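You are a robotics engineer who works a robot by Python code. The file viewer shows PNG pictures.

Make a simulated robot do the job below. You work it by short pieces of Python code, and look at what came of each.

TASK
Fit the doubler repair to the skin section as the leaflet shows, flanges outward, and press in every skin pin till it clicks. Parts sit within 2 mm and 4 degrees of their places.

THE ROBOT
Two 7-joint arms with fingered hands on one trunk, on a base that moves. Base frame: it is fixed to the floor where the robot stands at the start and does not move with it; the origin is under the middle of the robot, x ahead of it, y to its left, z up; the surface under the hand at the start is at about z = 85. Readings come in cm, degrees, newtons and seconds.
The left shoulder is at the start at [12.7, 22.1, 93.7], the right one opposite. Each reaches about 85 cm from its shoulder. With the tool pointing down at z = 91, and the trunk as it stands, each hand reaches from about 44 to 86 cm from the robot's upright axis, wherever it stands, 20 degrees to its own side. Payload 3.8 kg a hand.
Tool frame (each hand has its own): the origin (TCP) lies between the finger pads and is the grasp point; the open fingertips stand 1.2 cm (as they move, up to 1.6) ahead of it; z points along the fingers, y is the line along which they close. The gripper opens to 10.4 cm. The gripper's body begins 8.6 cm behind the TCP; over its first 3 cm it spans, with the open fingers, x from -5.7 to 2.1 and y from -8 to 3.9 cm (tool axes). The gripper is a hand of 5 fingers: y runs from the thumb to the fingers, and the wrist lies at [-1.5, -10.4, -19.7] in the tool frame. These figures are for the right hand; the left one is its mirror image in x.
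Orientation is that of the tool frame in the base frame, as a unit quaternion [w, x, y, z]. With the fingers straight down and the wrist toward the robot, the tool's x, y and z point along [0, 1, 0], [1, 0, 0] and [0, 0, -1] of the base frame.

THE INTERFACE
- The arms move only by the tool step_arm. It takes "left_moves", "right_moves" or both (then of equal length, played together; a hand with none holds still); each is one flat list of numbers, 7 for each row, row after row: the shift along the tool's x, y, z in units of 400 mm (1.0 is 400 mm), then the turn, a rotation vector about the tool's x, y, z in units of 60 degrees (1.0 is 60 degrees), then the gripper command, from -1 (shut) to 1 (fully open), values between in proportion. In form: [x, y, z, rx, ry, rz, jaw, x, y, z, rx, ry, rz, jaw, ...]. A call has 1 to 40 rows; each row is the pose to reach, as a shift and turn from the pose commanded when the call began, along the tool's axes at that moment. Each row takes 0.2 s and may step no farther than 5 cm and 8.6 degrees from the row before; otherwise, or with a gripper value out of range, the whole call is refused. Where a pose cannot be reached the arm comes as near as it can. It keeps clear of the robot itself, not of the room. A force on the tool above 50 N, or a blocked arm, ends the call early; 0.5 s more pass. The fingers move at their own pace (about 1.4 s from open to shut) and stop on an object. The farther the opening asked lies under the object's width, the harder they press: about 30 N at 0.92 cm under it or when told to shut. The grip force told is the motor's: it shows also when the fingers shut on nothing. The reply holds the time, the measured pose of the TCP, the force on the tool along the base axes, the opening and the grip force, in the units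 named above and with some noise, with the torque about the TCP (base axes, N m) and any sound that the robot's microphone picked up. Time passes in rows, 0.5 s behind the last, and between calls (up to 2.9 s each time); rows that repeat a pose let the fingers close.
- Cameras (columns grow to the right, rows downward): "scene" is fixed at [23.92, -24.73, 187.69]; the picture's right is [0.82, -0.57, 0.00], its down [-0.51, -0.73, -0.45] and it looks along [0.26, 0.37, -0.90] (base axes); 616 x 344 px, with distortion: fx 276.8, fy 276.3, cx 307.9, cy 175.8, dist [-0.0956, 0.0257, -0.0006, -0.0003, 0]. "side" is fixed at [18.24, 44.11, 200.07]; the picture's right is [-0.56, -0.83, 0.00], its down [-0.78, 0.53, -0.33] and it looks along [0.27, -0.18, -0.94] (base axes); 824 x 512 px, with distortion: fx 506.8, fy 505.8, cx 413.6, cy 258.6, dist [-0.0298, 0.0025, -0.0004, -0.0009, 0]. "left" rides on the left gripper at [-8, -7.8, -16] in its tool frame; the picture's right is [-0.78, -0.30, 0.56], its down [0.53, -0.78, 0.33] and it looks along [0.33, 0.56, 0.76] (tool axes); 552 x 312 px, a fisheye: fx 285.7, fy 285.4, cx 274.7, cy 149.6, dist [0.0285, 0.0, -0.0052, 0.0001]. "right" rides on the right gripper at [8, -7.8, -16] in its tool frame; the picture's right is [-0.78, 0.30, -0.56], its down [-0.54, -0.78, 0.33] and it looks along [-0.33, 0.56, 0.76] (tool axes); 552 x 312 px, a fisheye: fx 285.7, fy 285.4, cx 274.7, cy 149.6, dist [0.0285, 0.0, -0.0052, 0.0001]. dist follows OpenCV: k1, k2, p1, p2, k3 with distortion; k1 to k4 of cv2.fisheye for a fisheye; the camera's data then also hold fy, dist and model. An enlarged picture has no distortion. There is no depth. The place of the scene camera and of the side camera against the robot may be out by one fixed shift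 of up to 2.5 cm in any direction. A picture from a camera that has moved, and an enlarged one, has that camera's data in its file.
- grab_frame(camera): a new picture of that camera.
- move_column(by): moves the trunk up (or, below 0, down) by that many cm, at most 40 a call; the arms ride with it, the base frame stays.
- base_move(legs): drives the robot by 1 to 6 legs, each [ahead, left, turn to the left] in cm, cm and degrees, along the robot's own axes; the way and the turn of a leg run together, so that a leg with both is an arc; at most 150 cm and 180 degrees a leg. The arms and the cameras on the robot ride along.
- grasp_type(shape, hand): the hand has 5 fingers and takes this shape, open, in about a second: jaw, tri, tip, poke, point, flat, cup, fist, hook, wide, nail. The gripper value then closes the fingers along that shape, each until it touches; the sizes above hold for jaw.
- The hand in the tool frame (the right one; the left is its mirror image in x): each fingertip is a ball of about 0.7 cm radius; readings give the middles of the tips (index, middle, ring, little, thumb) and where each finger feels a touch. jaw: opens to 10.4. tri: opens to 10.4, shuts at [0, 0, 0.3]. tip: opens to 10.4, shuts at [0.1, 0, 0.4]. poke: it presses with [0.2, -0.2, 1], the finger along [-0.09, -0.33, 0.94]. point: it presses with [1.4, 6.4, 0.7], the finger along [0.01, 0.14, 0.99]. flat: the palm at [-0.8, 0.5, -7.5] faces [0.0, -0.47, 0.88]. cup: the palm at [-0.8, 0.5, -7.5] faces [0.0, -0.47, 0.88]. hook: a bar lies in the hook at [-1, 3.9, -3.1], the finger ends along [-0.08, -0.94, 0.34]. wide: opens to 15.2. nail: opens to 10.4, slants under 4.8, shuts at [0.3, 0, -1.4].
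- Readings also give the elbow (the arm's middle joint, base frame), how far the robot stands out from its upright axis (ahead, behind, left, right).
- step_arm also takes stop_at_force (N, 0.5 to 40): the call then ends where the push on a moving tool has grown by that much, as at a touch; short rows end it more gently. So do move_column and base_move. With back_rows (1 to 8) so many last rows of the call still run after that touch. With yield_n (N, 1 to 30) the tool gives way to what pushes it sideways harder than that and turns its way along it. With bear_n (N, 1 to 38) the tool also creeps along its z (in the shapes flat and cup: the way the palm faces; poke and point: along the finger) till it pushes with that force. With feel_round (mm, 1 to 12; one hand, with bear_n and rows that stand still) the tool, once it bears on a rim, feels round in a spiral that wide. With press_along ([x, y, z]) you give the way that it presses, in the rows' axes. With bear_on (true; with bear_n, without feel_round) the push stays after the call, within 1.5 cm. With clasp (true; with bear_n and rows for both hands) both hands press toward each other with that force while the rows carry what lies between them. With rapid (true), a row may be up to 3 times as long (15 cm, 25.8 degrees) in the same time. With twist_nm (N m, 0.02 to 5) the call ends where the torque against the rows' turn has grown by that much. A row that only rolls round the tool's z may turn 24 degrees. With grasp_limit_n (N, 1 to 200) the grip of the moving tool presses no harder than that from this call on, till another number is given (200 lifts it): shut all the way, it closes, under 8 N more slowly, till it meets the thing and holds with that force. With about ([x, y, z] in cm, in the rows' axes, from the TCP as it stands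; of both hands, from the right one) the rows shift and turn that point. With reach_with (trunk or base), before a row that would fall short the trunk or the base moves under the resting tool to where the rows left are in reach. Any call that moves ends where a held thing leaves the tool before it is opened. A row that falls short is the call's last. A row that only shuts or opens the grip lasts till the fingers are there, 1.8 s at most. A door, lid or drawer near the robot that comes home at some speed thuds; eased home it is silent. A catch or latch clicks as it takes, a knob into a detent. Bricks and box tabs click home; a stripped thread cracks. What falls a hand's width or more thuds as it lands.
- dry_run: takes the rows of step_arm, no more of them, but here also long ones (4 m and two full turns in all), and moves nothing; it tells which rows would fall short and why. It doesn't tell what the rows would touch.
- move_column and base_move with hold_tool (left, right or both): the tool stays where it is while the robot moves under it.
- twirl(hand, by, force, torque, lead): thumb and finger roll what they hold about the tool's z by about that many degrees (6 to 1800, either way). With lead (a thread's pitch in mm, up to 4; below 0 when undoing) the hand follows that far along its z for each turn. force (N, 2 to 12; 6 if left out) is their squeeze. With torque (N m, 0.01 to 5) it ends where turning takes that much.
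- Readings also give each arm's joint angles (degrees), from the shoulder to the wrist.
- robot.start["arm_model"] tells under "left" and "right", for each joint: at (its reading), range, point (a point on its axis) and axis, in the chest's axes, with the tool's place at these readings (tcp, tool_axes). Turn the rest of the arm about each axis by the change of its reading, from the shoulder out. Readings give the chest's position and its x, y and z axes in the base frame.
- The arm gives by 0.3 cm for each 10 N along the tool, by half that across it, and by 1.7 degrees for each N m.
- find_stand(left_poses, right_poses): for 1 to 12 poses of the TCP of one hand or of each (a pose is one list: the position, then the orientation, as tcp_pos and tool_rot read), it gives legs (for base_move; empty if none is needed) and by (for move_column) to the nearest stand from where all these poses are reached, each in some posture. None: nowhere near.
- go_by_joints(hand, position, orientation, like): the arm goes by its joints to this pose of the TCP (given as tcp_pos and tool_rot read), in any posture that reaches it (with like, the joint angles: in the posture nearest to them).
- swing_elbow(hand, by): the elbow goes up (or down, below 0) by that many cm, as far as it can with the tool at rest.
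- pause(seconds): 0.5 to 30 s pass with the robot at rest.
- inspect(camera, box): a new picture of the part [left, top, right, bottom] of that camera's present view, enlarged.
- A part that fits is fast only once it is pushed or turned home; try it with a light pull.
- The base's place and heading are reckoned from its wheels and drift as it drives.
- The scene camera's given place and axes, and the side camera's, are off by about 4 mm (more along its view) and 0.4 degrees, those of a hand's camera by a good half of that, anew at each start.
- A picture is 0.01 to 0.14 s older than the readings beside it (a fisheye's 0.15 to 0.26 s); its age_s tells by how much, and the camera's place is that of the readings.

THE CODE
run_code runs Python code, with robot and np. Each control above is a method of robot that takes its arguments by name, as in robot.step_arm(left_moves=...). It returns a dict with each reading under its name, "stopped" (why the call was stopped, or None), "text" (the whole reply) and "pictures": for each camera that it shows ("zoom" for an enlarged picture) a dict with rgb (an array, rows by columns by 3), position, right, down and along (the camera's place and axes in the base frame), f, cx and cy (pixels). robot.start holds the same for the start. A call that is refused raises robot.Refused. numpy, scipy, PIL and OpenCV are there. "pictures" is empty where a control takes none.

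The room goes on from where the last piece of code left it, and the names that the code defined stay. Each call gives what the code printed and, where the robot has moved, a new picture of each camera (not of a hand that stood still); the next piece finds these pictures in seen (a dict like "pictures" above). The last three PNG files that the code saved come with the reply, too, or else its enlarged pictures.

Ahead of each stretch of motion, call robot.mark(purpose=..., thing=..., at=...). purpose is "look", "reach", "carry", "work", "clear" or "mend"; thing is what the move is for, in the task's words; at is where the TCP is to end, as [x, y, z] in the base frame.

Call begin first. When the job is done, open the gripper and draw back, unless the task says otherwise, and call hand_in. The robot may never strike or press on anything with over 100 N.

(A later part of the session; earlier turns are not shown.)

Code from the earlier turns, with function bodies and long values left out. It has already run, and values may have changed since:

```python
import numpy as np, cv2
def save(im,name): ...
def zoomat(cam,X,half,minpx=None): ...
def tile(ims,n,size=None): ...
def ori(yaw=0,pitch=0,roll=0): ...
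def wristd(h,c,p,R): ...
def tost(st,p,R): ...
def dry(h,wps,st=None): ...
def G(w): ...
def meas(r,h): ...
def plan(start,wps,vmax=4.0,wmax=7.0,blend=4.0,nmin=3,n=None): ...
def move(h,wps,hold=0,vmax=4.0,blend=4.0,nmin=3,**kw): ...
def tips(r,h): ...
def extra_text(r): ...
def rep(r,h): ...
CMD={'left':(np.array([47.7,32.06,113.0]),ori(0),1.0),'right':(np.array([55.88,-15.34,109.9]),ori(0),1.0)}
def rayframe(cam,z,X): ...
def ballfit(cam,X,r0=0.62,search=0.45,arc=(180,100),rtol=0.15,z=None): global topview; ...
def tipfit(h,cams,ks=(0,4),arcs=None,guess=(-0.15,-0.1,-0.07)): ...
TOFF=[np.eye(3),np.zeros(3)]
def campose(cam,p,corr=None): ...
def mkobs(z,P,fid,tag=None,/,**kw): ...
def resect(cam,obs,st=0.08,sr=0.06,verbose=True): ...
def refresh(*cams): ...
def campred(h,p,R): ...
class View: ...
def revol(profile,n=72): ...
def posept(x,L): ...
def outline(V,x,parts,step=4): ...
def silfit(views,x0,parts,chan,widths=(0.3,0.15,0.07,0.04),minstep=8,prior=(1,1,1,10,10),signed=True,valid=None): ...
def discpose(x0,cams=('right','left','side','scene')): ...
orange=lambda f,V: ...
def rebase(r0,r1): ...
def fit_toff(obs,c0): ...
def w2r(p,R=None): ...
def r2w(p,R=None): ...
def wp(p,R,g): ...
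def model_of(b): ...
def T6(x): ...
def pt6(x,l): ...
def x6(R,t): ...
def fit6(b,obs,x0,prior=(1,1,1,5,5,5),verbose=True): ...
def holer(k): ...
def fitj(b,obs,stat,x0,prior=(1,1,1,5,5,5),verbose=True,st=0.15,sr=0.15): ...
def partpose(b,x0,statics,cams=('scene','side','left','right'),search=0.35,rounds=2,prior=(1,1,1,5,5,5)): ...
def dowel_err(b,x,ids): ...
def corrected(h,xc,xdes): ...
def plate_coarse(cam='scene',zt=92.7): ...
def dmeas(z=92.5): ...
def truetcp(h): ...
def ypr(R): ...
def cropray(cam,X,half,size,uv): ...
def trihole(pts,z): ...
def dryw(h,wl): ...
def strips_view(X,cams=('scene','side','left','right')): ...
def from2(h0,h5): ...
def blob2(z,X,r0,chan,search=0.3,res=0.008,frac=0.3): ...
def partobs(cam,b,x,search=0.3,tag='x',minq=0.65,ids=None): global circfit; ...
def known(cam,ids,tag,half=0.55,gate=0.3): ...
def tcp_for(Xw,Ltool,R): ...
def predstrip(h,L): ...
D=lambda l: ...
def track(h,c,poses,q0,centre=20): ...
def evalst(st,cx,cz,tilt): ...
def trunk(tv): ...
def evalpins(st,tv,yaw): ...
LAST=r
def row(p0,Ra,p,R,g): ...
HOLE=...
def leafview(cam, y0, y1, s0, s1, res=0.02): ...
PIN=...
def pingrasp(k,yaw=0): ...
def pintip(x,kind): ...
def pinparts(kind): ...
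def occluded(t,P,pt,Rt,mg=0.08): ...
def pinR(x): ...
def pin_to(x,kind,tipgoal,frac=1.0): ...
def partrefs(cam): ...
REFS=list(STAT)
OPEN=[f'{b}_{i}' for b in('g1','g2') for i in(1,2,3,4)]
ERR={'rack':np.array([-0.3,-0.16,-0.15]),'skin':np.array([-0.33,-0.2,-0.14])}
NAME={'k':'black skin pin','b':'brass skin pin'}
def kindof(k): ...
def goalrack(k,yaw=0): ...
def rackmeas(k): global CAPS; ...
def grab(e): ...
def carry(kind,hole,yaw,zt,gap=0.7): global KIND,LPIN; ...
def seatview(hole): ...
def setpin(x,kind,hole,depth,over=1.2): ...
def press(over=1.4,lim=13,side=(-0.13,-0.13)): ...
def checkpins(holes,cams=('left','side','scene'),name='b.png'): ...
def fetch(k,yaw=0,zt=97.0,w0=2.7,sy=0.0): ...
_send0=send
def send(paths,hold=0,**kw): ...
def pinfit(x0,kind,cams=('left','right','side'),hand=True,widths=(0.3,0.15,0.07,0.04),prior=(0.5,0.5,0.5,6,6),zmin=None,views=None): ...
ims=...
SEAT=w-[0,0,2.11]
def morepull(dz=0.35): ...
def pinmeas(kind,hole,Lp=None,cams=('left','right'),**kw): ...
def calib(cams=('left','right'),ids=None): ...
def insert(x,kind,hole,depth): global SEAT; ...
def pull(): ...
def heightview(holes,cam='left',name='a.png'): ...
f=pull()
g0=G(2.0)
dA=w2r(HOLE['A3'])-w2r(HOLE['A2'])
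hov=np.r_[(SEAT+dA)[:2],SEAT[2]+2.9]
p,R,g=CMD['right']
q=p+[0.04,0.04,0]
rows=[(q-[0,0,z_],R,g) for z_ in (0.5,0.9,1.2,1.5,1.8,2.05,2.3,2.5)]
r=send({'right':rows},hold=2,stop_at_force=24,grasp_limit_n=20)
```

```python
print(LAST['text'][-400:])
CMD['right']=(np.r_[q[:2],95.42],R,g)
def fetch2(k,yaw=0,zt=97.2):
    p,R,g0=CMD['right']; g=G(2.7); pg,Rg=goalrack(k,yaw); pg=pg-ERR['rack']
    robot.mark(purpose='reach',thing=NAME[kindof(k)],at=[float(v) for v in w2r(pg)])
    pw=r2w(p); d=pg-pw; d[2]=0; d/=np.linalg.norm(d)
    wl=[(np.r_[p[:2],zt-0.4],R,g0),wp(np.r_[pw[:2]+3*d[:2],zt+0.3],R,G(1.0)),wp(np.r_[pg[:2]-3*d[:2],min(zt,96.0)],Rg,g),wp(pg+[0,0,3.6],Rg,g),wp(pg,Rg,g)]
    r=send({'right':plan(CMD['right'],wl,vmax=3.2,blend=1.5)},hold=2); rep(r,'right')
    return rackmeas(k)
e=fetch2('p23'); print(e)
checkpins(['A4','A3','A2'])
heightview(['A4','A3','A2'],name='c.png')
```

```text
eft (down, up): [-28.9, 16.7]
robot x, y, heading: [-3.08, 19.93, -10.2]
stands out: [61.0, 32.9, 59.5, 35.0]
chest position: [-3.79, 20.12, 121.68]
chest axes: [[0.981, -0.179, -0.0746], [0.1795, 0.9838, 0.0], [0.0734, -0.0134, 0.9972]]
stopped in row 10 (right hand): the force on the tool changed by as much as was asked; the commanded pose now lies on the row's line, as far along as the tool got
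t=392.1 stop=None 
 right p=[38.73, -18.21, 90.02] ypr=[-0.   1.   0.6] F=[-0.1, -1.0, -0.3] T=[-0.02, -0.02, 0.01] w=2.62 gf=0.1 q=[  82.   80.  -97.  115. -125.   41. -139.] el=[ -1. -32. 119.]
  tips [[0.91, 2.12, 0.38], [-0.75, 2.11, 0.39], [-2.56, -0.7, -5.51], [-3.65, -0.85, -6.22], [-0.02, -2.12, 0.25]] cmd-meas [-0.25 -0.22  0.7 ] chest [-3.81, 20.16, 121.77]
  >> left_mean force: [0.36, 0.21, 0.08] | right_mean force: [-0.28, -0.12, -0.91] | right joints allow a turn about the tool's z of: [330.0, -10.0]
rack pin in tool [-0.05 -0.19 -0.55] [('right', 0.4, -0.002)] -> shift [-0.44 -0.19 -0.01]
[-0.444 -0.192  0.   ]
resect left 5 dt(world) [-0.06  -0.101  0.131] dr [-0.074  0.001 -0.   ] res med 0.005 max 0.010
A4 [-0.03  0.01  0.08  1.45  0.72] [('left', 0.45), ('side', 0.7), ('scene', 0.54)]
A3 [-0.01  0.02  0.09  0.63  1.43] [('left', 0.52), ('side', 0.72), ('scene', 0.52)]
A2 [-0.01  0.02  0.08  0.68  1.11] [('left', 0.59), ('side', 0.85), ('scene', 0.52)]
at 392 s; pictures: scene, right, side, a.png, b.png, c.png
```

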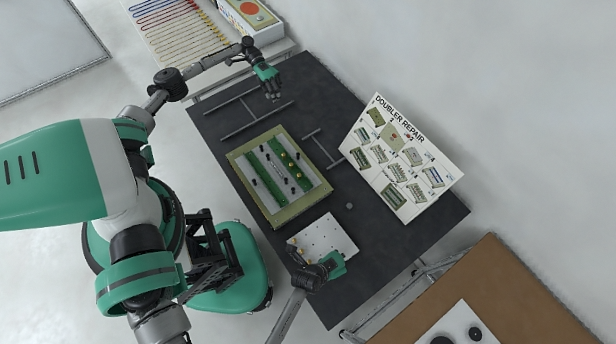

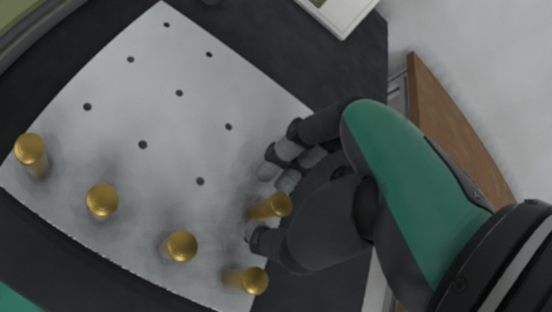

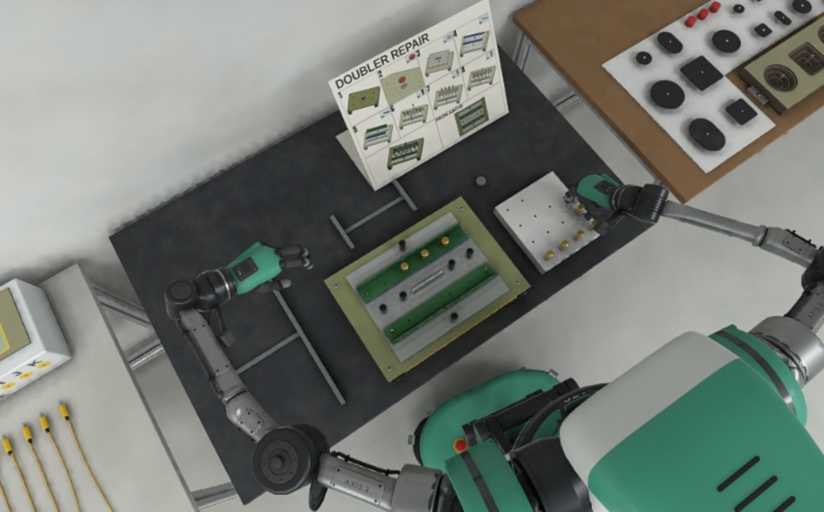

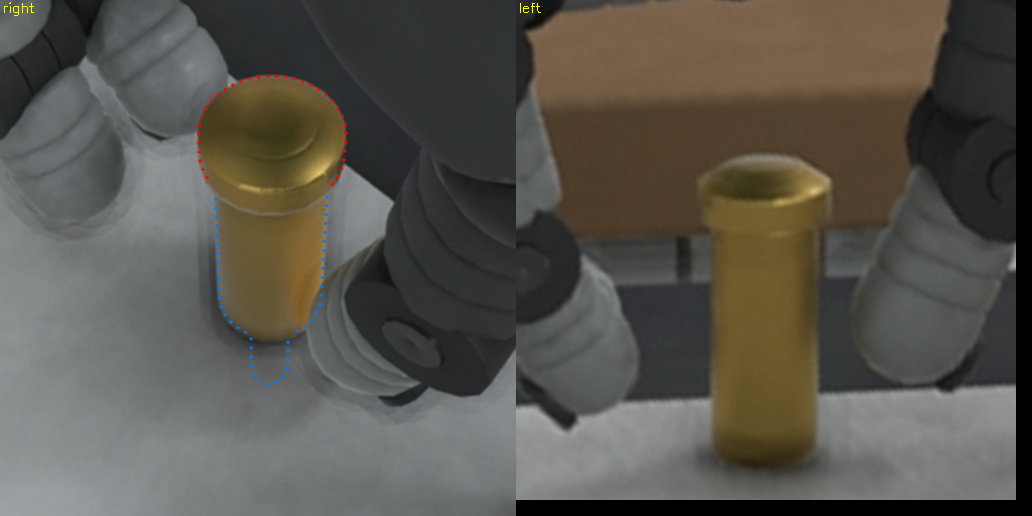

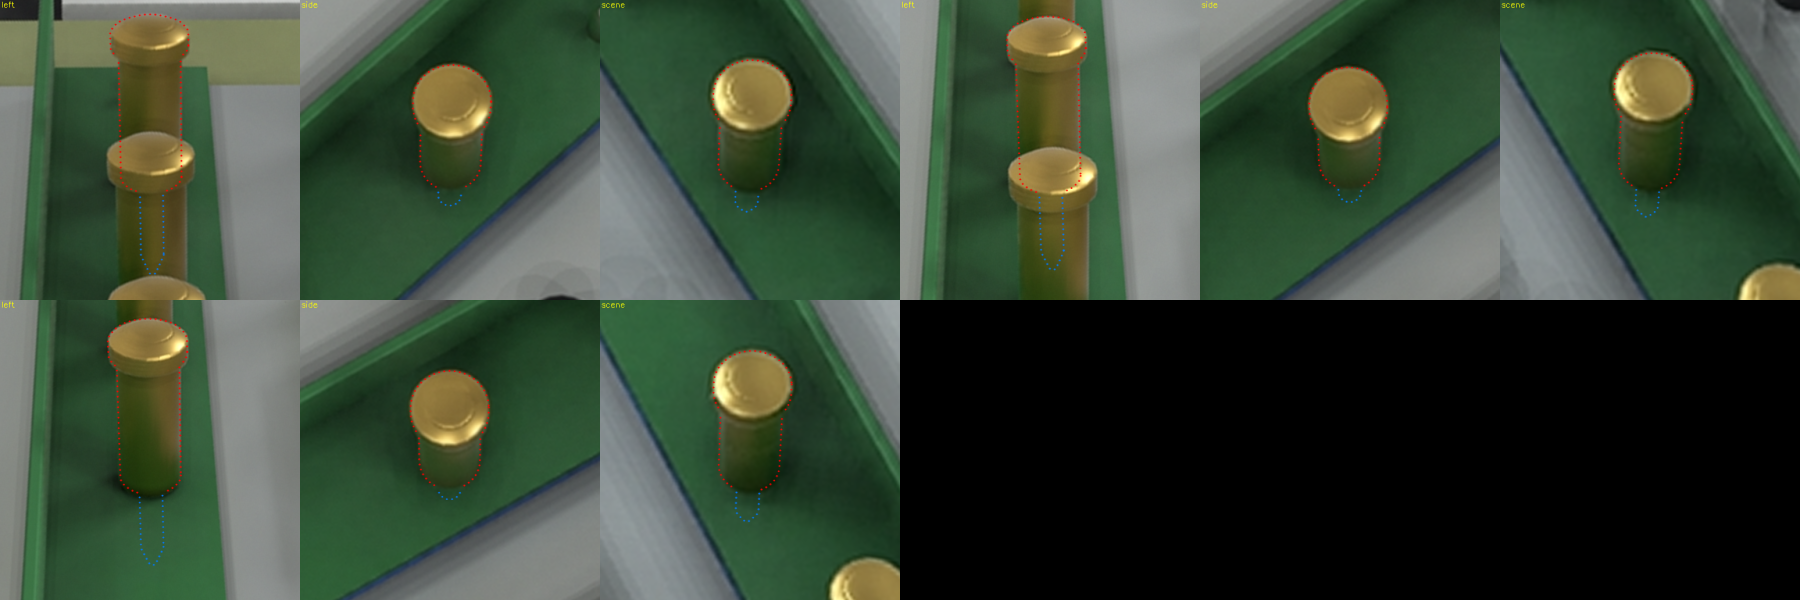

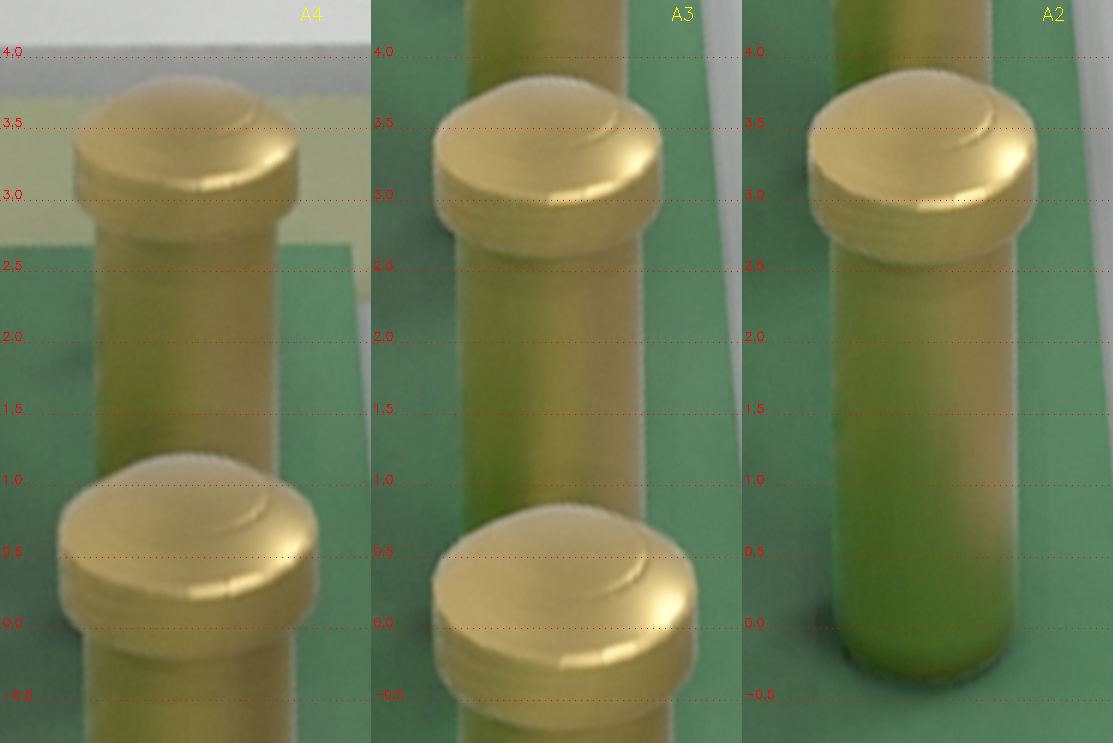

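```python
import dis
print(CMD['right'], LAST['right_tcp_pos'], LAST['right_tool_rot'])
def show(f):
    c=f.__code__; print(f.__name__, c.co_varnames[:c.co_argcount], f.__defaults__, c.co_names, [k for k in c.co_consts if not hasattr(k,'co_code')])
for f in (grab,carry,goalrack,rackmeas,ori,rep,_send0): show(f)
dis.dis(grab)
print(R)
```

```text
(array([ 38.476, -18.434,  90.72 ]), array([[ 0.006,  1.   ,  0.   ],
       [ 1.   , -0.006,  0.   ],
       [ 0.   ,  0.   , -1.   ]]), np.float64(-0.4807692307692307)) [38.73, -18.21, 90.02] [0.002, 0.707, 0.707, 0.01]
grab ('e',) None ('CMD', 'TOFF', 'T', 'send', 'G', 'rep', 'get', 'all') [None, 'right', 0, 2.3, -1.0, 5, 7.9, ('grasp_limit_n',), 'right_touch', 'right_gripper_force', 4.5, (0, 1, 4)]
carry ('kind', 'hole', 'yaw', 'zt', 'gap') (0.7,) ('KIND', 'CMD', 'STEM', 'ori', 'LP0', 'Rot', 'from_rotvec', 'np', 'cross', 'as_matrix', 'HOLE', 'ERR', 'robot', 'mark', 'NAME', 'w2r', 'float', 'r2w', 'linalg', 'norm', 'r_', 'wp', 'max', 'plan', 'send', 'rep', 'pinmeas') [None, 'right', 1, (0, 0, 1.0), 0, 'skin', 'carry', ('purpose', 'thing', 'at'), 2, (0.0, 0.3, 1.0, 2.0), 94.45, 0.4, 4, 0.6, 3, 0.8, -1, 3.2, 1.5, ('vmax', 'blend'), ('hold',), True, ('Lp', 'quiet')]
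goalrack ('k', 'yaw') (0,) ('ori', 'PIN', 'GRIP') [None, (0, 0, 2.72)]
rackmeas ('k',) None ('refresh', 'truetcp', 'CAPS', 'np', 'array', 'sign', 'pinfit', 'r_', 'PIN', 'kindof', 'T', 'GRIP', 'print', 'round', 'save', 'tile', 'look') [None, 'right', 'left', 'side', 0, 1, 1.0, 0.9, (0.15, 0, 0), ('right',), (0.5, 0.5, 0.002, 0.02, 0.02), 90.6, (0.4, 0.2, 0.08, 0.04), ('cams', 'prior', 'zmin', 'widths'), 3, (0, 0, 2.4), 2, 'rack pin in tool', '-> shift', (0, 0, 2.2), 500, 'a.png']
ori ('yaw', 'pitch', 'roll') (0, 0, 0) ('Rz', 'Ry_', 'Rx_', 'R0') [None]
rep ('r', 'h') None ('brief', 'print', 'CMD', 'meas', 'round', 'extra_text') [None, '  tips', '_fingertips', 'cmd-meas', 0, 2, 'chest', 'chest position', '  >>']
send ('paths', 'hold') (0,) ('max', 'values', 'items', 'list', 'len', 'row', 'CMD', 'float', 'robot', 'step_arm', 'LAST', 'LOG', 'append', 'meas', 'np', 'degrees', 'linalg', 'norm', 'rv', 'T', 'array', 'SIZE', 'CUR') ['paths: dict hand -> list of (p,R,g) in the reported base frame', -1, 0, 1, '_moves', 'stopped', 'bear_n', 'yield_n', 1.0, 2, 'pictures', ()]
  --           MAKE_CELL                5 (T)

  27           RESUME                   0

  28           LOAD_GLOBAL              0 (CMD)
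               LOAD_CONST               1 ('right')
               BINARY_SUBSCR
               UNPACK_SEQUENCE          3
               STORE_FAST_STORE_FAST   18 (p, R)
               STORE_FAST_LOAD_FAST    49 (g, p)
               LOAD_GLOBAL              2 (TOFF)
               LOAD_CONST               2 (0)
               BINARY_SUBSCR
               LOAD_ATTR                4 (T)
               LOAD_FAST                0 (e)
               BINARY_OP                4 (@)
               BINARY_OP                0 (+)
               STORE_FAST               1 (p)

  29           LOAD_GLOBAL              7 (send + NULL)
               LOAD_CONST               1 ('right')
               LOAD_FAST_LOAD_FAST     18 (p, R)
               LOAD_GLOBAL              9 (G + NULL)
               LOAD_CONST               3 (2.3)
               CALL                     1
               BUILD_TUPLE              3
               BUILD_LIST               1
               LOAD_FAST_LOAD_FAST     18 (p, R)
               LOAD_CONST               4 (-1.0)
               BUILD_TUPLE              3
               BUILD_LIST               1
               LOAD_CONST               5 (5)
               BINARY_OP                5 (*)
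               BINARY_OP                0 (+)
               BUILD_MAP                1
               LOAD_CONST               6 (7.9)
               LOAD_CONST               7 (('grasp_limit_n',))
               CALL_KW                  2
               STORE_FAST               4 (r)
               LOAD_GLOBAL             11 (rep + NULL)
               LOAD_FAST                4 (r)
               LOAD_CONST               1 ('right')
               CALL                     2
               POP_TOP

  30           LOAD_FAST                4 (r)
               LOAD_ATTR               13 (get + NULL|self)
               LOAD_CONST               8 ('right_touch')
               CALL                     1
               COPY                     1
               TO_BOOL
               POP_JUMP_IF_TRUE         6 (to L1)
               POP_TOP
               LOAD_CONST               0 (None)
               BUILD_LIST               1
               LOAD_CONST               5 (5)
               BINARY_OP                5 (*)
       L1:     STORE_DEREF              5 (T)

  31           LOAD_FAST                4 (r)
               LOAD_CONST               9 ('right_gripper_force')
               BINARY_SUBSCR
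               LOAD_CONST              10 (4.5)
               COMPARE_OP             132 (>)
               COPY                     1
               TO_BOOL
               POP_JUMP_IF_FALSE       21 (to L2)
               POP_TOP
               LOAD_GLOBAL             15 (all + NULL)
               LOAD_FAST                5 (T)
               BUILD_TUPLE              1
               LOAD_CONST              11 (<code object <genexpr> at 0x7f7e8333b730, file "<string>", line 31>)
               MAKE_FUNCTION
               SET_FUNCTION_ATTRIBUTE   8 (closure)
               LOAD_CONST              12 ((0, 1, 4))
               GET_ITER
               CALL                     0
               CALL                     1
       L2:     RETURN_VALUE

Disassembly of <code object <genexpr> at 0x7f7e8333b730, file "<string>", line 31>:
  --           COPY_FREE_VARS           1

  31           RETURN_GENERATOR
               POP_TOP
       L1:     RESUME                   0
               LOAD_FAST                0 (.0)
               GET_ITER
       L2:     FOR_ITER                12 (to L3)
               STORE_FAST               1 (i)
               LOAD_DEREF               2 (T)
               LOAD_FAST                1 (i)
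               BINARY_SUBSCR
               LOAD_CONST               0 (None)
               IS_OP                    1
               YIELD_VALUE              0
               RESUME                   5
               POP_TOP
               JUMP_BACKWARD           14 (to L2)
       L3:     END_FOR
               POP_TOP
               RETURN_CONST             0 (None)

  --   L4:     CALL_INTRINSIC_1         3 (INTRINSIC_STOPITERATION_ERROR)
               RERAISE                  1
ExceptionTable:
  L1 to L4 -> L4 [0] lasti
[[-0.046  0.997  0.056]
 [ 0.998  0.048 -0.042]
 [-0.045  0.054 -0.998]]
at 392 s; pictures: none, as the robot has not moved
```

```python
pc,Rc,gc=CMD['right']
pm=np.array(LAST['right_tcp_pos'])+[0,-0.05,-0.12]
CMD['right']=(pm,ori(-0.2,0.85,0.5),gc)
pt=pm+TOFF[0].T@e+[0,0,0.82]
robot.mark(purpose='reach',thing=NAME['b'],at=[float(v) for v in pt])
r=send({'right':[(pt,Rc,G(2.5)),(pt,Rc,G(2.1))]+[(pt,Rc,-1.0)]*5},grasp_limit_n=7.9); rep(r,'right')
T=r.get('right_touch') or [None]*5
ok=r['right_gripper_force']>4.5 and all(T[i] is not None for i in (0,1,4)); print(ok)
if ok:
    xp=carry('b','A1',5,100.3,gap=0.8); print(xp)
```

```text
t=394.7 stop=None 
 right p=[38.36, -18.32, 91.08] ypr=[-0.3 -0.   0. ] F=[1.3, -0.7, 0.3] T=[-0.01, -0.05, 0.04] w=0.58 gf=8.0 q=[  83.   81.  -96.  117. -123.   44. -140.] el=[ -2. -31. 120.]
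  tips [[0.84, 0.79, 0.43], [-0.97, 0.95, 0.4], [-2.5, -0.68, -6.31], [-3.56, -0.67, -6.8], [0.03, -1.07, 0.29]] cmd-meas [-0.08 -0.13 -0.36] chest [-3.77, 20.16, 121.76]
  >> left_mean force: [-0.02, 0.19, 0.25] | right_mean force: [0.32, -0.17, 0.0] | right_touch: [[0.56, 0.52, 0.37], [-0.47, 0.62, 0.36], -, -, [-0.02, -0.71, -0.01]] | right joints allow a turn about the tool's z of: [330.0, -10.0]
True
t=400.5 stop=None 
 right p=[48.55, 30.15, 96.71] ypr=[ 4.7  2.8 -1.2] F=[0.2, 0.6, -0.2] T=[0.0, 0.03, -0.01] w=0.58 gf=7.9 q=[  88.   -5.  -93.   79. -134.   75. -105.] el=[ 25.  -2. 118.]
  tips [[0.92, 0.71, 0.41], [-0.97, 0.95, 0.4], [-2.46, -0.4, -6.52], [-3.74, -0.61, -6.96], [0.03, -1.07, 0.29]] cmd-meas [ 0.08  0.04 -0.27] chest [-3.79, 20.16, 121.74]
  >> left_mean force: [-0.42, -0.45, -0.02] | right_mean force: [-0.14, -0.25, -0.35] | right_touch: [[0.56, 0.47, 0.18], [-0.56, 0.59, 0.39], -, -, [-0.13, -0.58, 0.14]] | right joints allow a turn about the tool's z of: [40.0, -50.0]
pin [48.85 30.71 93.88  1.68  0.35] [('left', 0.49, -0.005), ('right', 0.34, -0.001)] | tip-hole [-0.    0.19  0.79] | in tool [0.15 0.09 2.71] [-2.9  2.9] | tcp err [-0.31  0.1   0.15]
[48.852 30.712 93.882  1.684  0.35 ]
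at 401 s; pictures: scene, right, side, a.png
```

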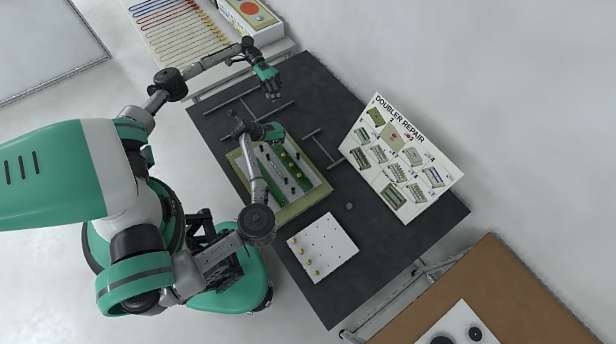

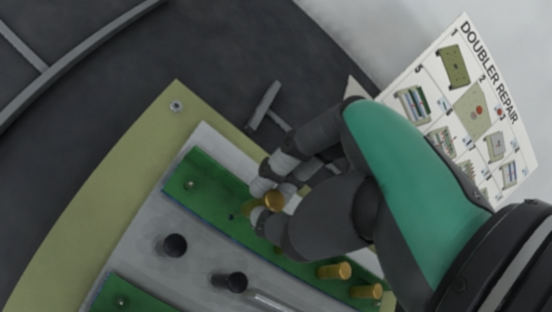

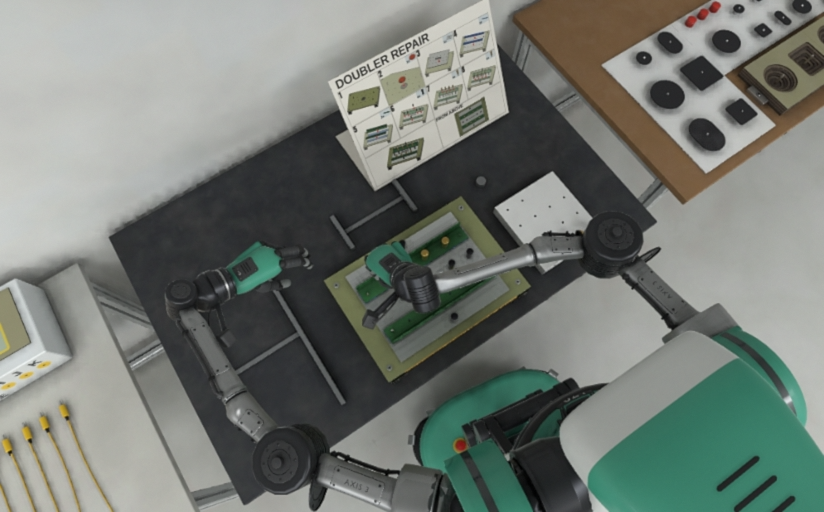

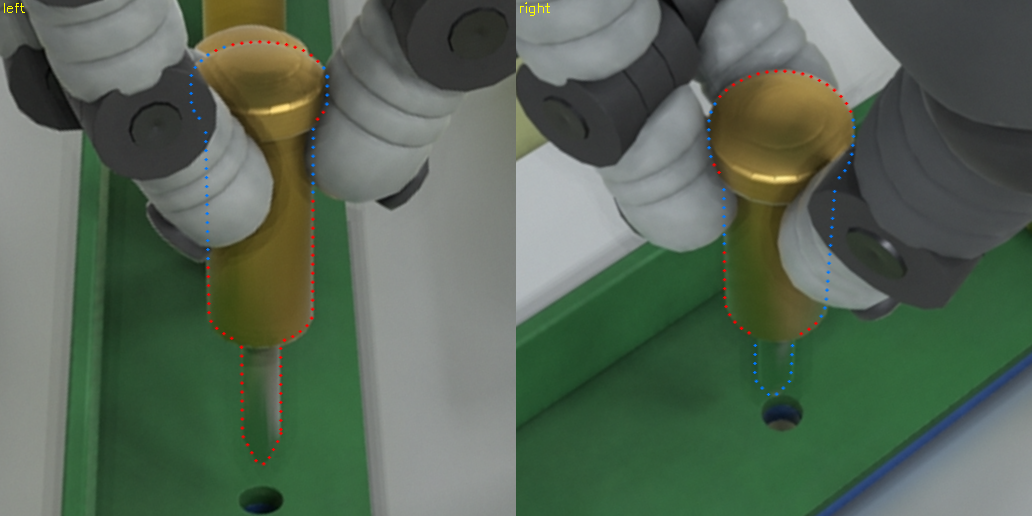

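```python
ok=setpin(xp,'b','A1',1.2,over=1.5); print(ok)
calib(('left',),REFS); heightview(['A2','A1'],name='c.png')
```

```text
t=402.7 stop=None 
 right p=[48.61, 30.11, 94.98] ypr=[ 4.6  2.9 -2.5] F=[0.0, 1.4, 2.7] T=[0.02, -0.02, 0.02] w=0.57 gf=8.1 q=[  87.   -5.  -95.   78. -136.   74. -104.] el=[ 25.  -2. 118.]
  tips [[0.89, 0.79, 0.35], [-0.97, 0.95, 0.4], [-2.46, -0.4, -6.52], [-3.74, -0.61, -6.96], [0.1, -1.09, 0.24]] cmd-meas [ 0.    0.   -0.53] chest [-3.77, 20.17, 121.74]
  >> right_touch: [[0.46, 0.45, 0.26], [-0.43, 0.54, 0.34], -, -, [0.05, -0.69, 0.15]] | right joints allow a turn about the tool's z of: [40.0, -50.0]
t=404.8 stop=None 
 right p=[48.55, 30.16, 93.47] ypr=[ 4.9  3.3 -2.3] F=[2.5, 3.6, 19.5] T=[-0.01, -0.07, 0.02] w=0.66 gf=12.7 q=[  84.   -5.  -95.   78. -139.   74. -104.] el=[ 25.  -2. 116.]
  tips [[0.89, 0.79, 0.35], [-0.84, 0.87, 0.33], [-2.46, -0.4, -6.52], [-3.74, -0.61, -6.96], [0.14, -0.91, 0.22]] cmd-meas [-0.06 -0.19 -1.47] chest [-3.94, 20.14, 121.83]
  >> right_touch: [[0.59, 0.49, 0.43], [-0.46, 0.64, 0.63], -, -, [-0.04, -0.38, 0.13]] | right joints allow a turn about the tool's z of: [40.0, -50.0] | heard: snap
snap True
t=406.2 stop=None 
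 right p=[48.41, 30.03, 93.84] ypr=[ 4.8  2.7 -2.6] F=[0.5, -0.1, -6.8] T=[-0.04, -0.02, 0.03] w=0.35 gf=7.7 q=[  85.   -5.  -94.   78. -138.   75. -105.] el=[ 25.  -2. 116.]
  tips [[0.79, 0.68, 0.38], [-0.76, 0.72, 0.37], [-2.51, -0.39, -6.63], [-3.57, -0.63, -7.04], [0.12, -0.71, 0.21]] cmd-meas [ 0.08 -0.06 -0.09] chest [-3.78, 20.06, 121.83]
  >> left_mean force: [0.14, -0.18, 0.08] | right_mean force: [1.1, 0.28, -5.68] | right_touch: [[0.67, 0.57, 0.25], [-0.44, 0.47, 0.89], -, -, [0.15, -0.49, 0.06]] | right joints allow a turn about the tool's z of: [40.0, -50.0]
pull -5.68
True
resect left 6 dt(world) [-0.023 -0.124  0.147] dr [ 0.028 -0.001 -0.015] res med 0.003 max 0.005
at 406 s; pictures: scene, right, side, a.png, c.png
```

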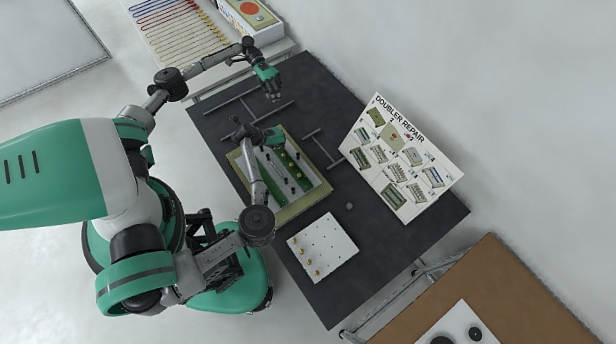

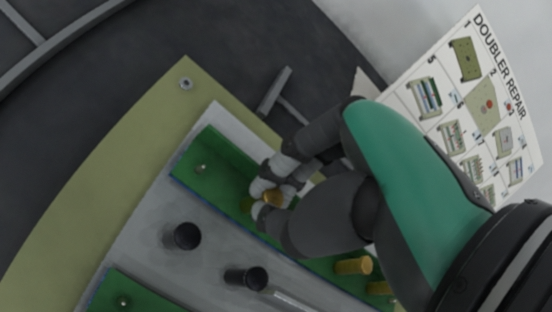

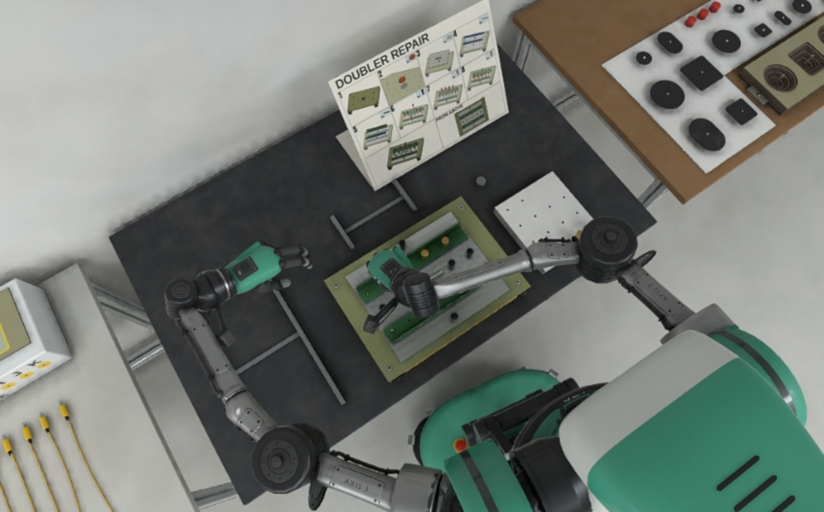

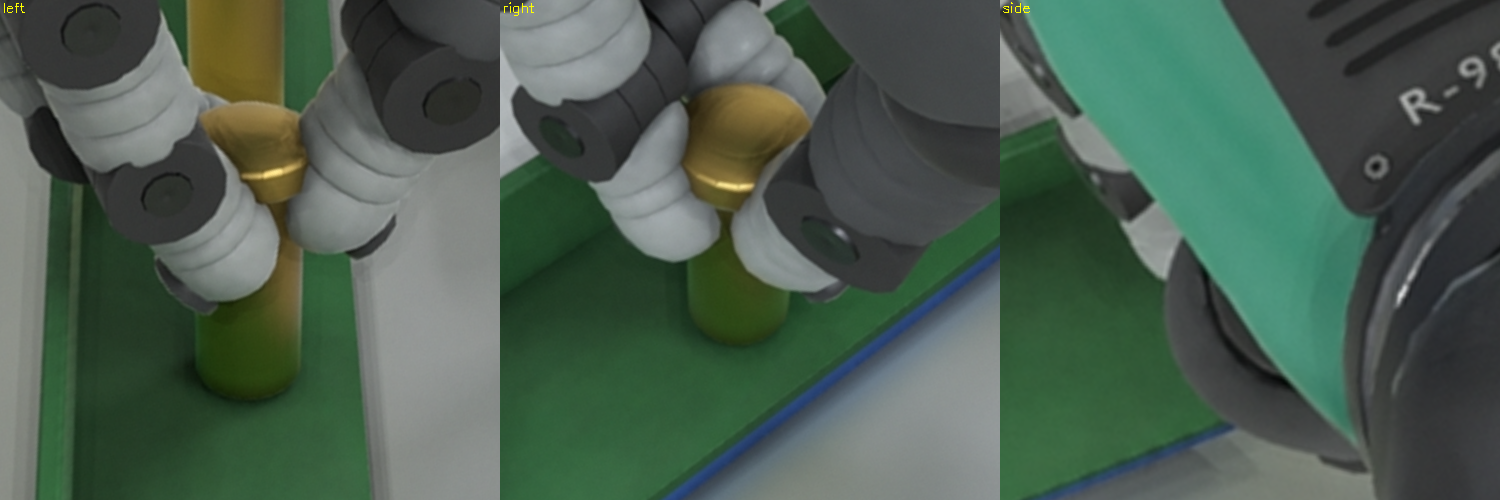

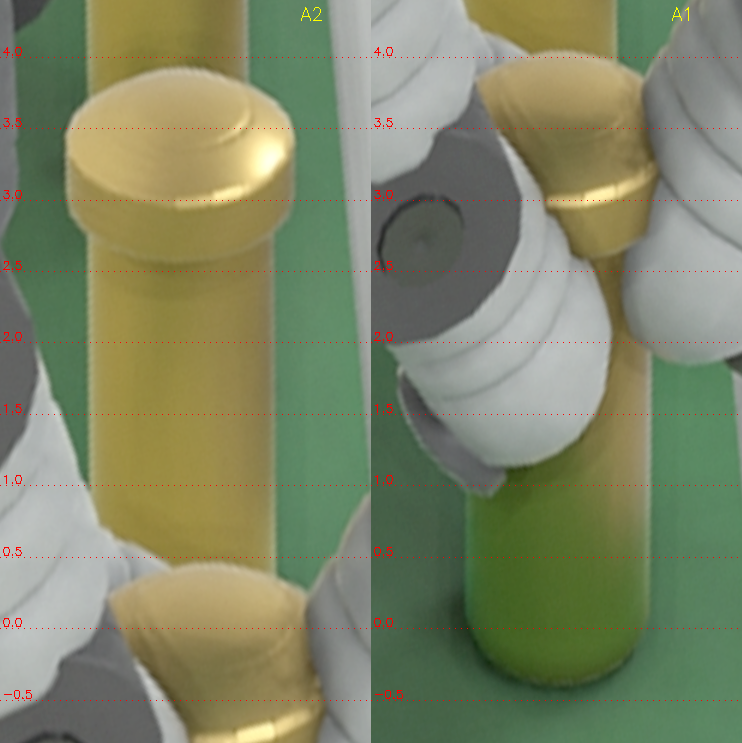

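```python
x=pinmeas('b','A1',zmin=HOLE['A1'][2]+0.03)
print(x-np.r_[HOLE['A1'],0,0])
# shoulder close-up
ims=[]
for h in ['A1']:
    z=zoomat('left',HOLE[h]+[0,0,0.3],1.3,minpx=40)
    ims.append(cv2.resize(z['rgb'],(700,700),interpolation=cv2.INTER_CUBIC))
save(tile(ims,1),'c.png')
```

```text
resect left 6 dt(world) [-0.022 -0.125  0.145] dr [ 0.027  0.    -0.016] res med 0.003 max 0.005
few refs right 1
pin [48.79 30.83 91.16  6.87  6.35] [('left', 0.17, -0.005), ('right', 0.23, -0.0)] | tip-hole [-0.29  0.5  -1.9 ] | in tool [ 0.74 -0.07  2.52] [-10.1   8.1] | tcp err [-0.01 -0.07 -0.03]
Traceback (most recent call last):
  File "code200", line 2, in <module>
    print(x-np.r_[HOLE['A1'],0,0])
          ~^~~~~~~~~~~~~~~~~~~~~~
ValueError: setting an array element with a sequence. The requested array has an inhomogeneous shape after 1 dimensions. The detected shape was (2,) + inhomogeneous part.
at 406 s; pictures: a.png
```

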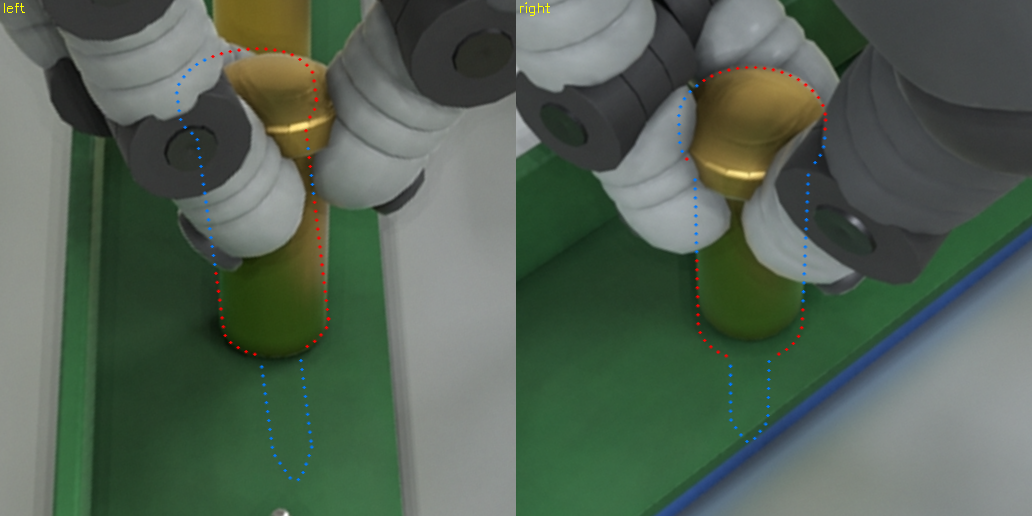

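```python
z=zoomat('left',HOLE['A1']+[0,0,0.3],1.3,minpx=40)
C=np.array(z['position']); print(C, [k for k in z.keys()])
for h in ['A4','A3','A2','A1']:
    for hh in (0,2.95,3.45):
        d=C-(HOLE[h]+[0,0,hh]); print(h,hh,round(d[2]/np.hypot(d[0],d[1]),3),end=' | ')
    print()
save(cv2.resize(z['rgb'],(700,700),interpolation=cv2.INTER_CUBIC),'c.png')
```

```text
[ 49.47  59.21 113.93] ['position', 'right', 'down', 'along', 'f', 'cx', 'cy', 'age_s', 'rgb', 'cam']
A4 0 0.513 | A4 2.95 0.447 | A4 3.45 0.436 | 
A3 0 0.583 | A3 2.95 0.508 | A3 3.45 0.495 | 
A2 0 0.675 | A2 2.95 0.589 | A2 3.45 0.574 | 
A1 0 0.803 | A1 2.95 0.7 | A1 3.45 0.682 |
at 406 s; pictures: c.png
```

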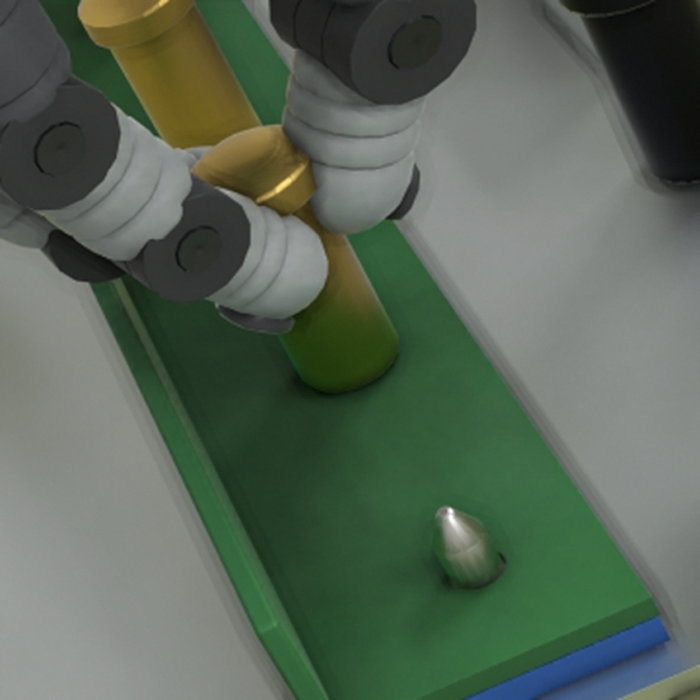

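```python
OPEN.remove('g2_1')
print({k:v for k,v in PIN.items() if k[1]=='3'})
e=fetch('p30',zt=97.2,w0=2.0,sy=-0.05); print(e)
checkpins(['A2','A1'])
```

```text
{'p30': array([33.904, -4.549, 88.   ]), 'p31': array([33.911, -9.049, 88.   ]), 'p32': array([ 33.918, -13.549,  88.   ]), 'p33': array([ 33.926, -18.049,  88.   ])}
opened 2.17 [0.2, 0.2, -0.3] None
t=411.7 stop=None 
 right p=[33.5, -4.91, 91.11] ypr=[-0.2 -0.2  0.1] F=[-1.1, 0.3, -0.2] T=[0.02, 0.01, -0.02] w=2.72 gf=0.1 q=[  79.   72.  -97.  135. -143.   60. -112.] el=[  2. -31. 118.]
  tips [[0.87, 1.99, 0.33], [-0.92, 1.99, 0.35], [-2.56, -0.76, -5.58], [-3.65, -0.82, -6.15], [0.02, -2.18, 0.3]] cmd-meas [ 0.03 -0.   -0.39] chest [-3.73, 20.04, 121.71]
  >> left_mean force: [0.18, -0.22, 0.14] | right_mean force: [-0.06, 0.26, -0.28] | right joints allow a turn about the tool's z of: [310.0, -30.0]
rack pin in tool [0.17 0.25 0.53] [('right', 0.43, -0.002)] -> shift [-0.01  0.03  0.  ]
[-0.009  0.032  0.   ]
resect left 7 dt(world) [-0.19  -0.132  0.138] dr [ 0.028 -0.04   0.017] res med 0.004 max 0.009
A2 [-0.01  0.01  0.09  0.7   1.05] [('left', 0.58), ('side', 0.84), ('scene', 0.5)]
A1 [-0.02  0.    0.11  1.22  0.43] [('left', 0.61), ('side', 0.79), ('scene', 0.53)]
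at 412 s; pictures: scene, right, side, a.png, b.png
```

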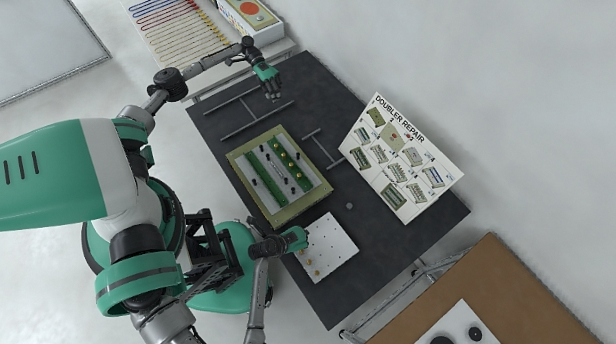

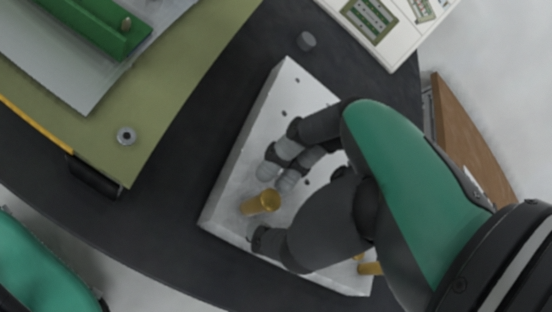

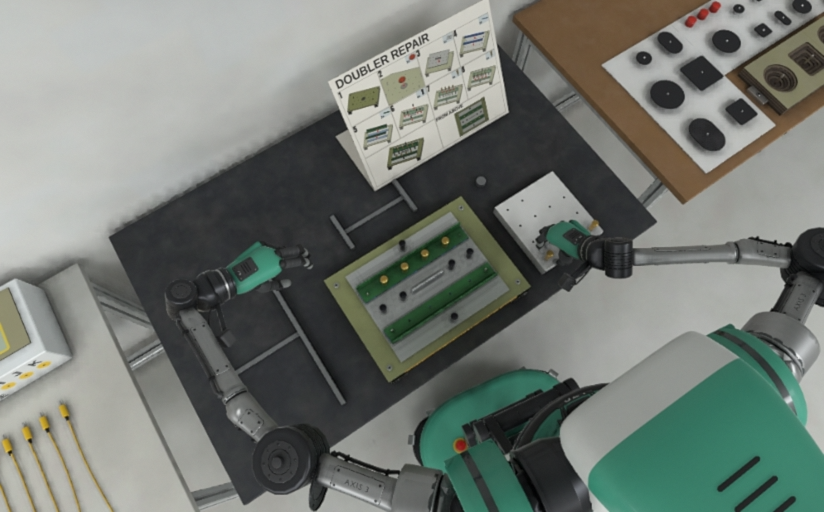

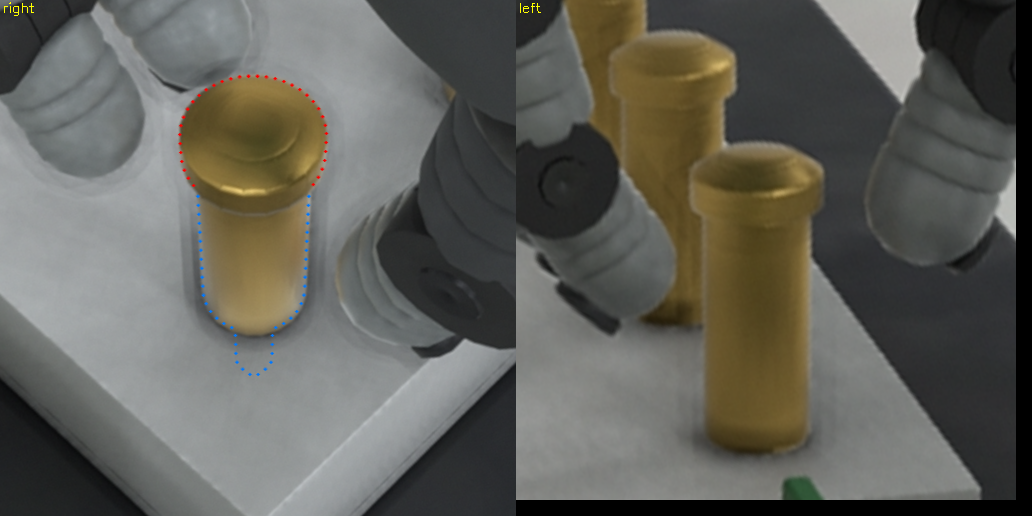

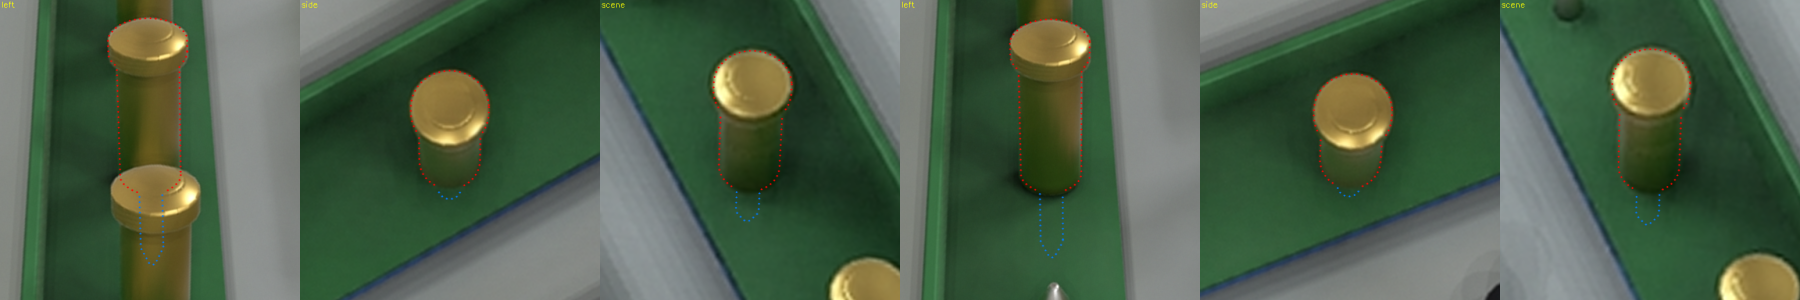

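```python
pc,Rc,gc=CMD['right']; CMD['right']=(pc+[0,0,0.25],Rc,gc)
ok=grab(e+[0,0,-0.27]); print(ok)
if ok:
    xp=carry('b','B4',40,100.3,gap=0.8); print(xp)
```

```text
t=414.4 stop=None 
 right p=[33.47, -5.03, 90.78] ypr=[-0.2 -0.2 -0. ] F=[0.6, 0.0, -0.9] T=[0.01, 0.0, -0.03] w=0.56 gf=7.3 q=[  79.   72.  -97.  135. -143.   60. -112.] el=[  2. -31. 118.]
  tips [[0.9, 0.93, 0.49], [-0.75, 0.87, 0.32], [-2.55, -0.48, -6.48], [-3.57, -0.56, -7.11], [-0.02, -1.08, 0.27]] cmd-meas [ 0.06  0.15 -0.08] chest [-3.72, 20.04, 121.71]
  >> left_mean force: [0.11, -0.07, 0.03] | right_mean force: [0.22, 0.08, -0.04] | right_touch: [[0.52, 0.51, 0.38], [-0.34, 0.4, 0.38], -, -, [0.15, -0.65, 0.24]] | right joints allow a turn about the tool's z of: [310.0, -30.0]
True
t=418.3 stop=None 
 right p=[38.77, 13.82, 96.68] ypr=[39.8  2.6 -0.9] F=[-0.2, 0.5, -0.6] T=[0.0, 0.0, 0.01] w=0.56 gf=7.4 q=[  85.   42.  -91.  120. -122.   54. -144.] el=[ 16. -24. 118.]
  tips [[0.88, 0.76, 0.39], [-0.95, 0.67, 0.41], [-2.47, -0.49, -6.55], [-3.67, -0.48, -7.14], [-0.09, -1.08, 0.22]] cmd-meas [-0.1   0.09 -0.24] chest [-3.67, 20.12, 121.85]
  >> left_mean force: [-0.17, 0.37, -0.45] | right_mean force: [-0.1, -0.04, -0.37] | right_touch: [[0.54, 0.41, 0.47], [-0.5, 0.44, 0.3], -, -, [0.1, -0.6, 0.22]] | right joints allow a turn about the tool's z of: [330.0, -10.0]
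pin [39.   14.23 93.88  0.17  1.15] [('left', 0.37, -0.001), ('right', 0.33, -0.006)] | tip-hole [ 0.09 -0.13  0.79] | in tool [0.22 0.04 2.55] [-1.7  3.2] | tcp err [-0.08 -0.17 -0.01]
[39.001 14.229 93.884  0.172  1.147]
at 418 s; pictures: scene, right, side, a.png
```

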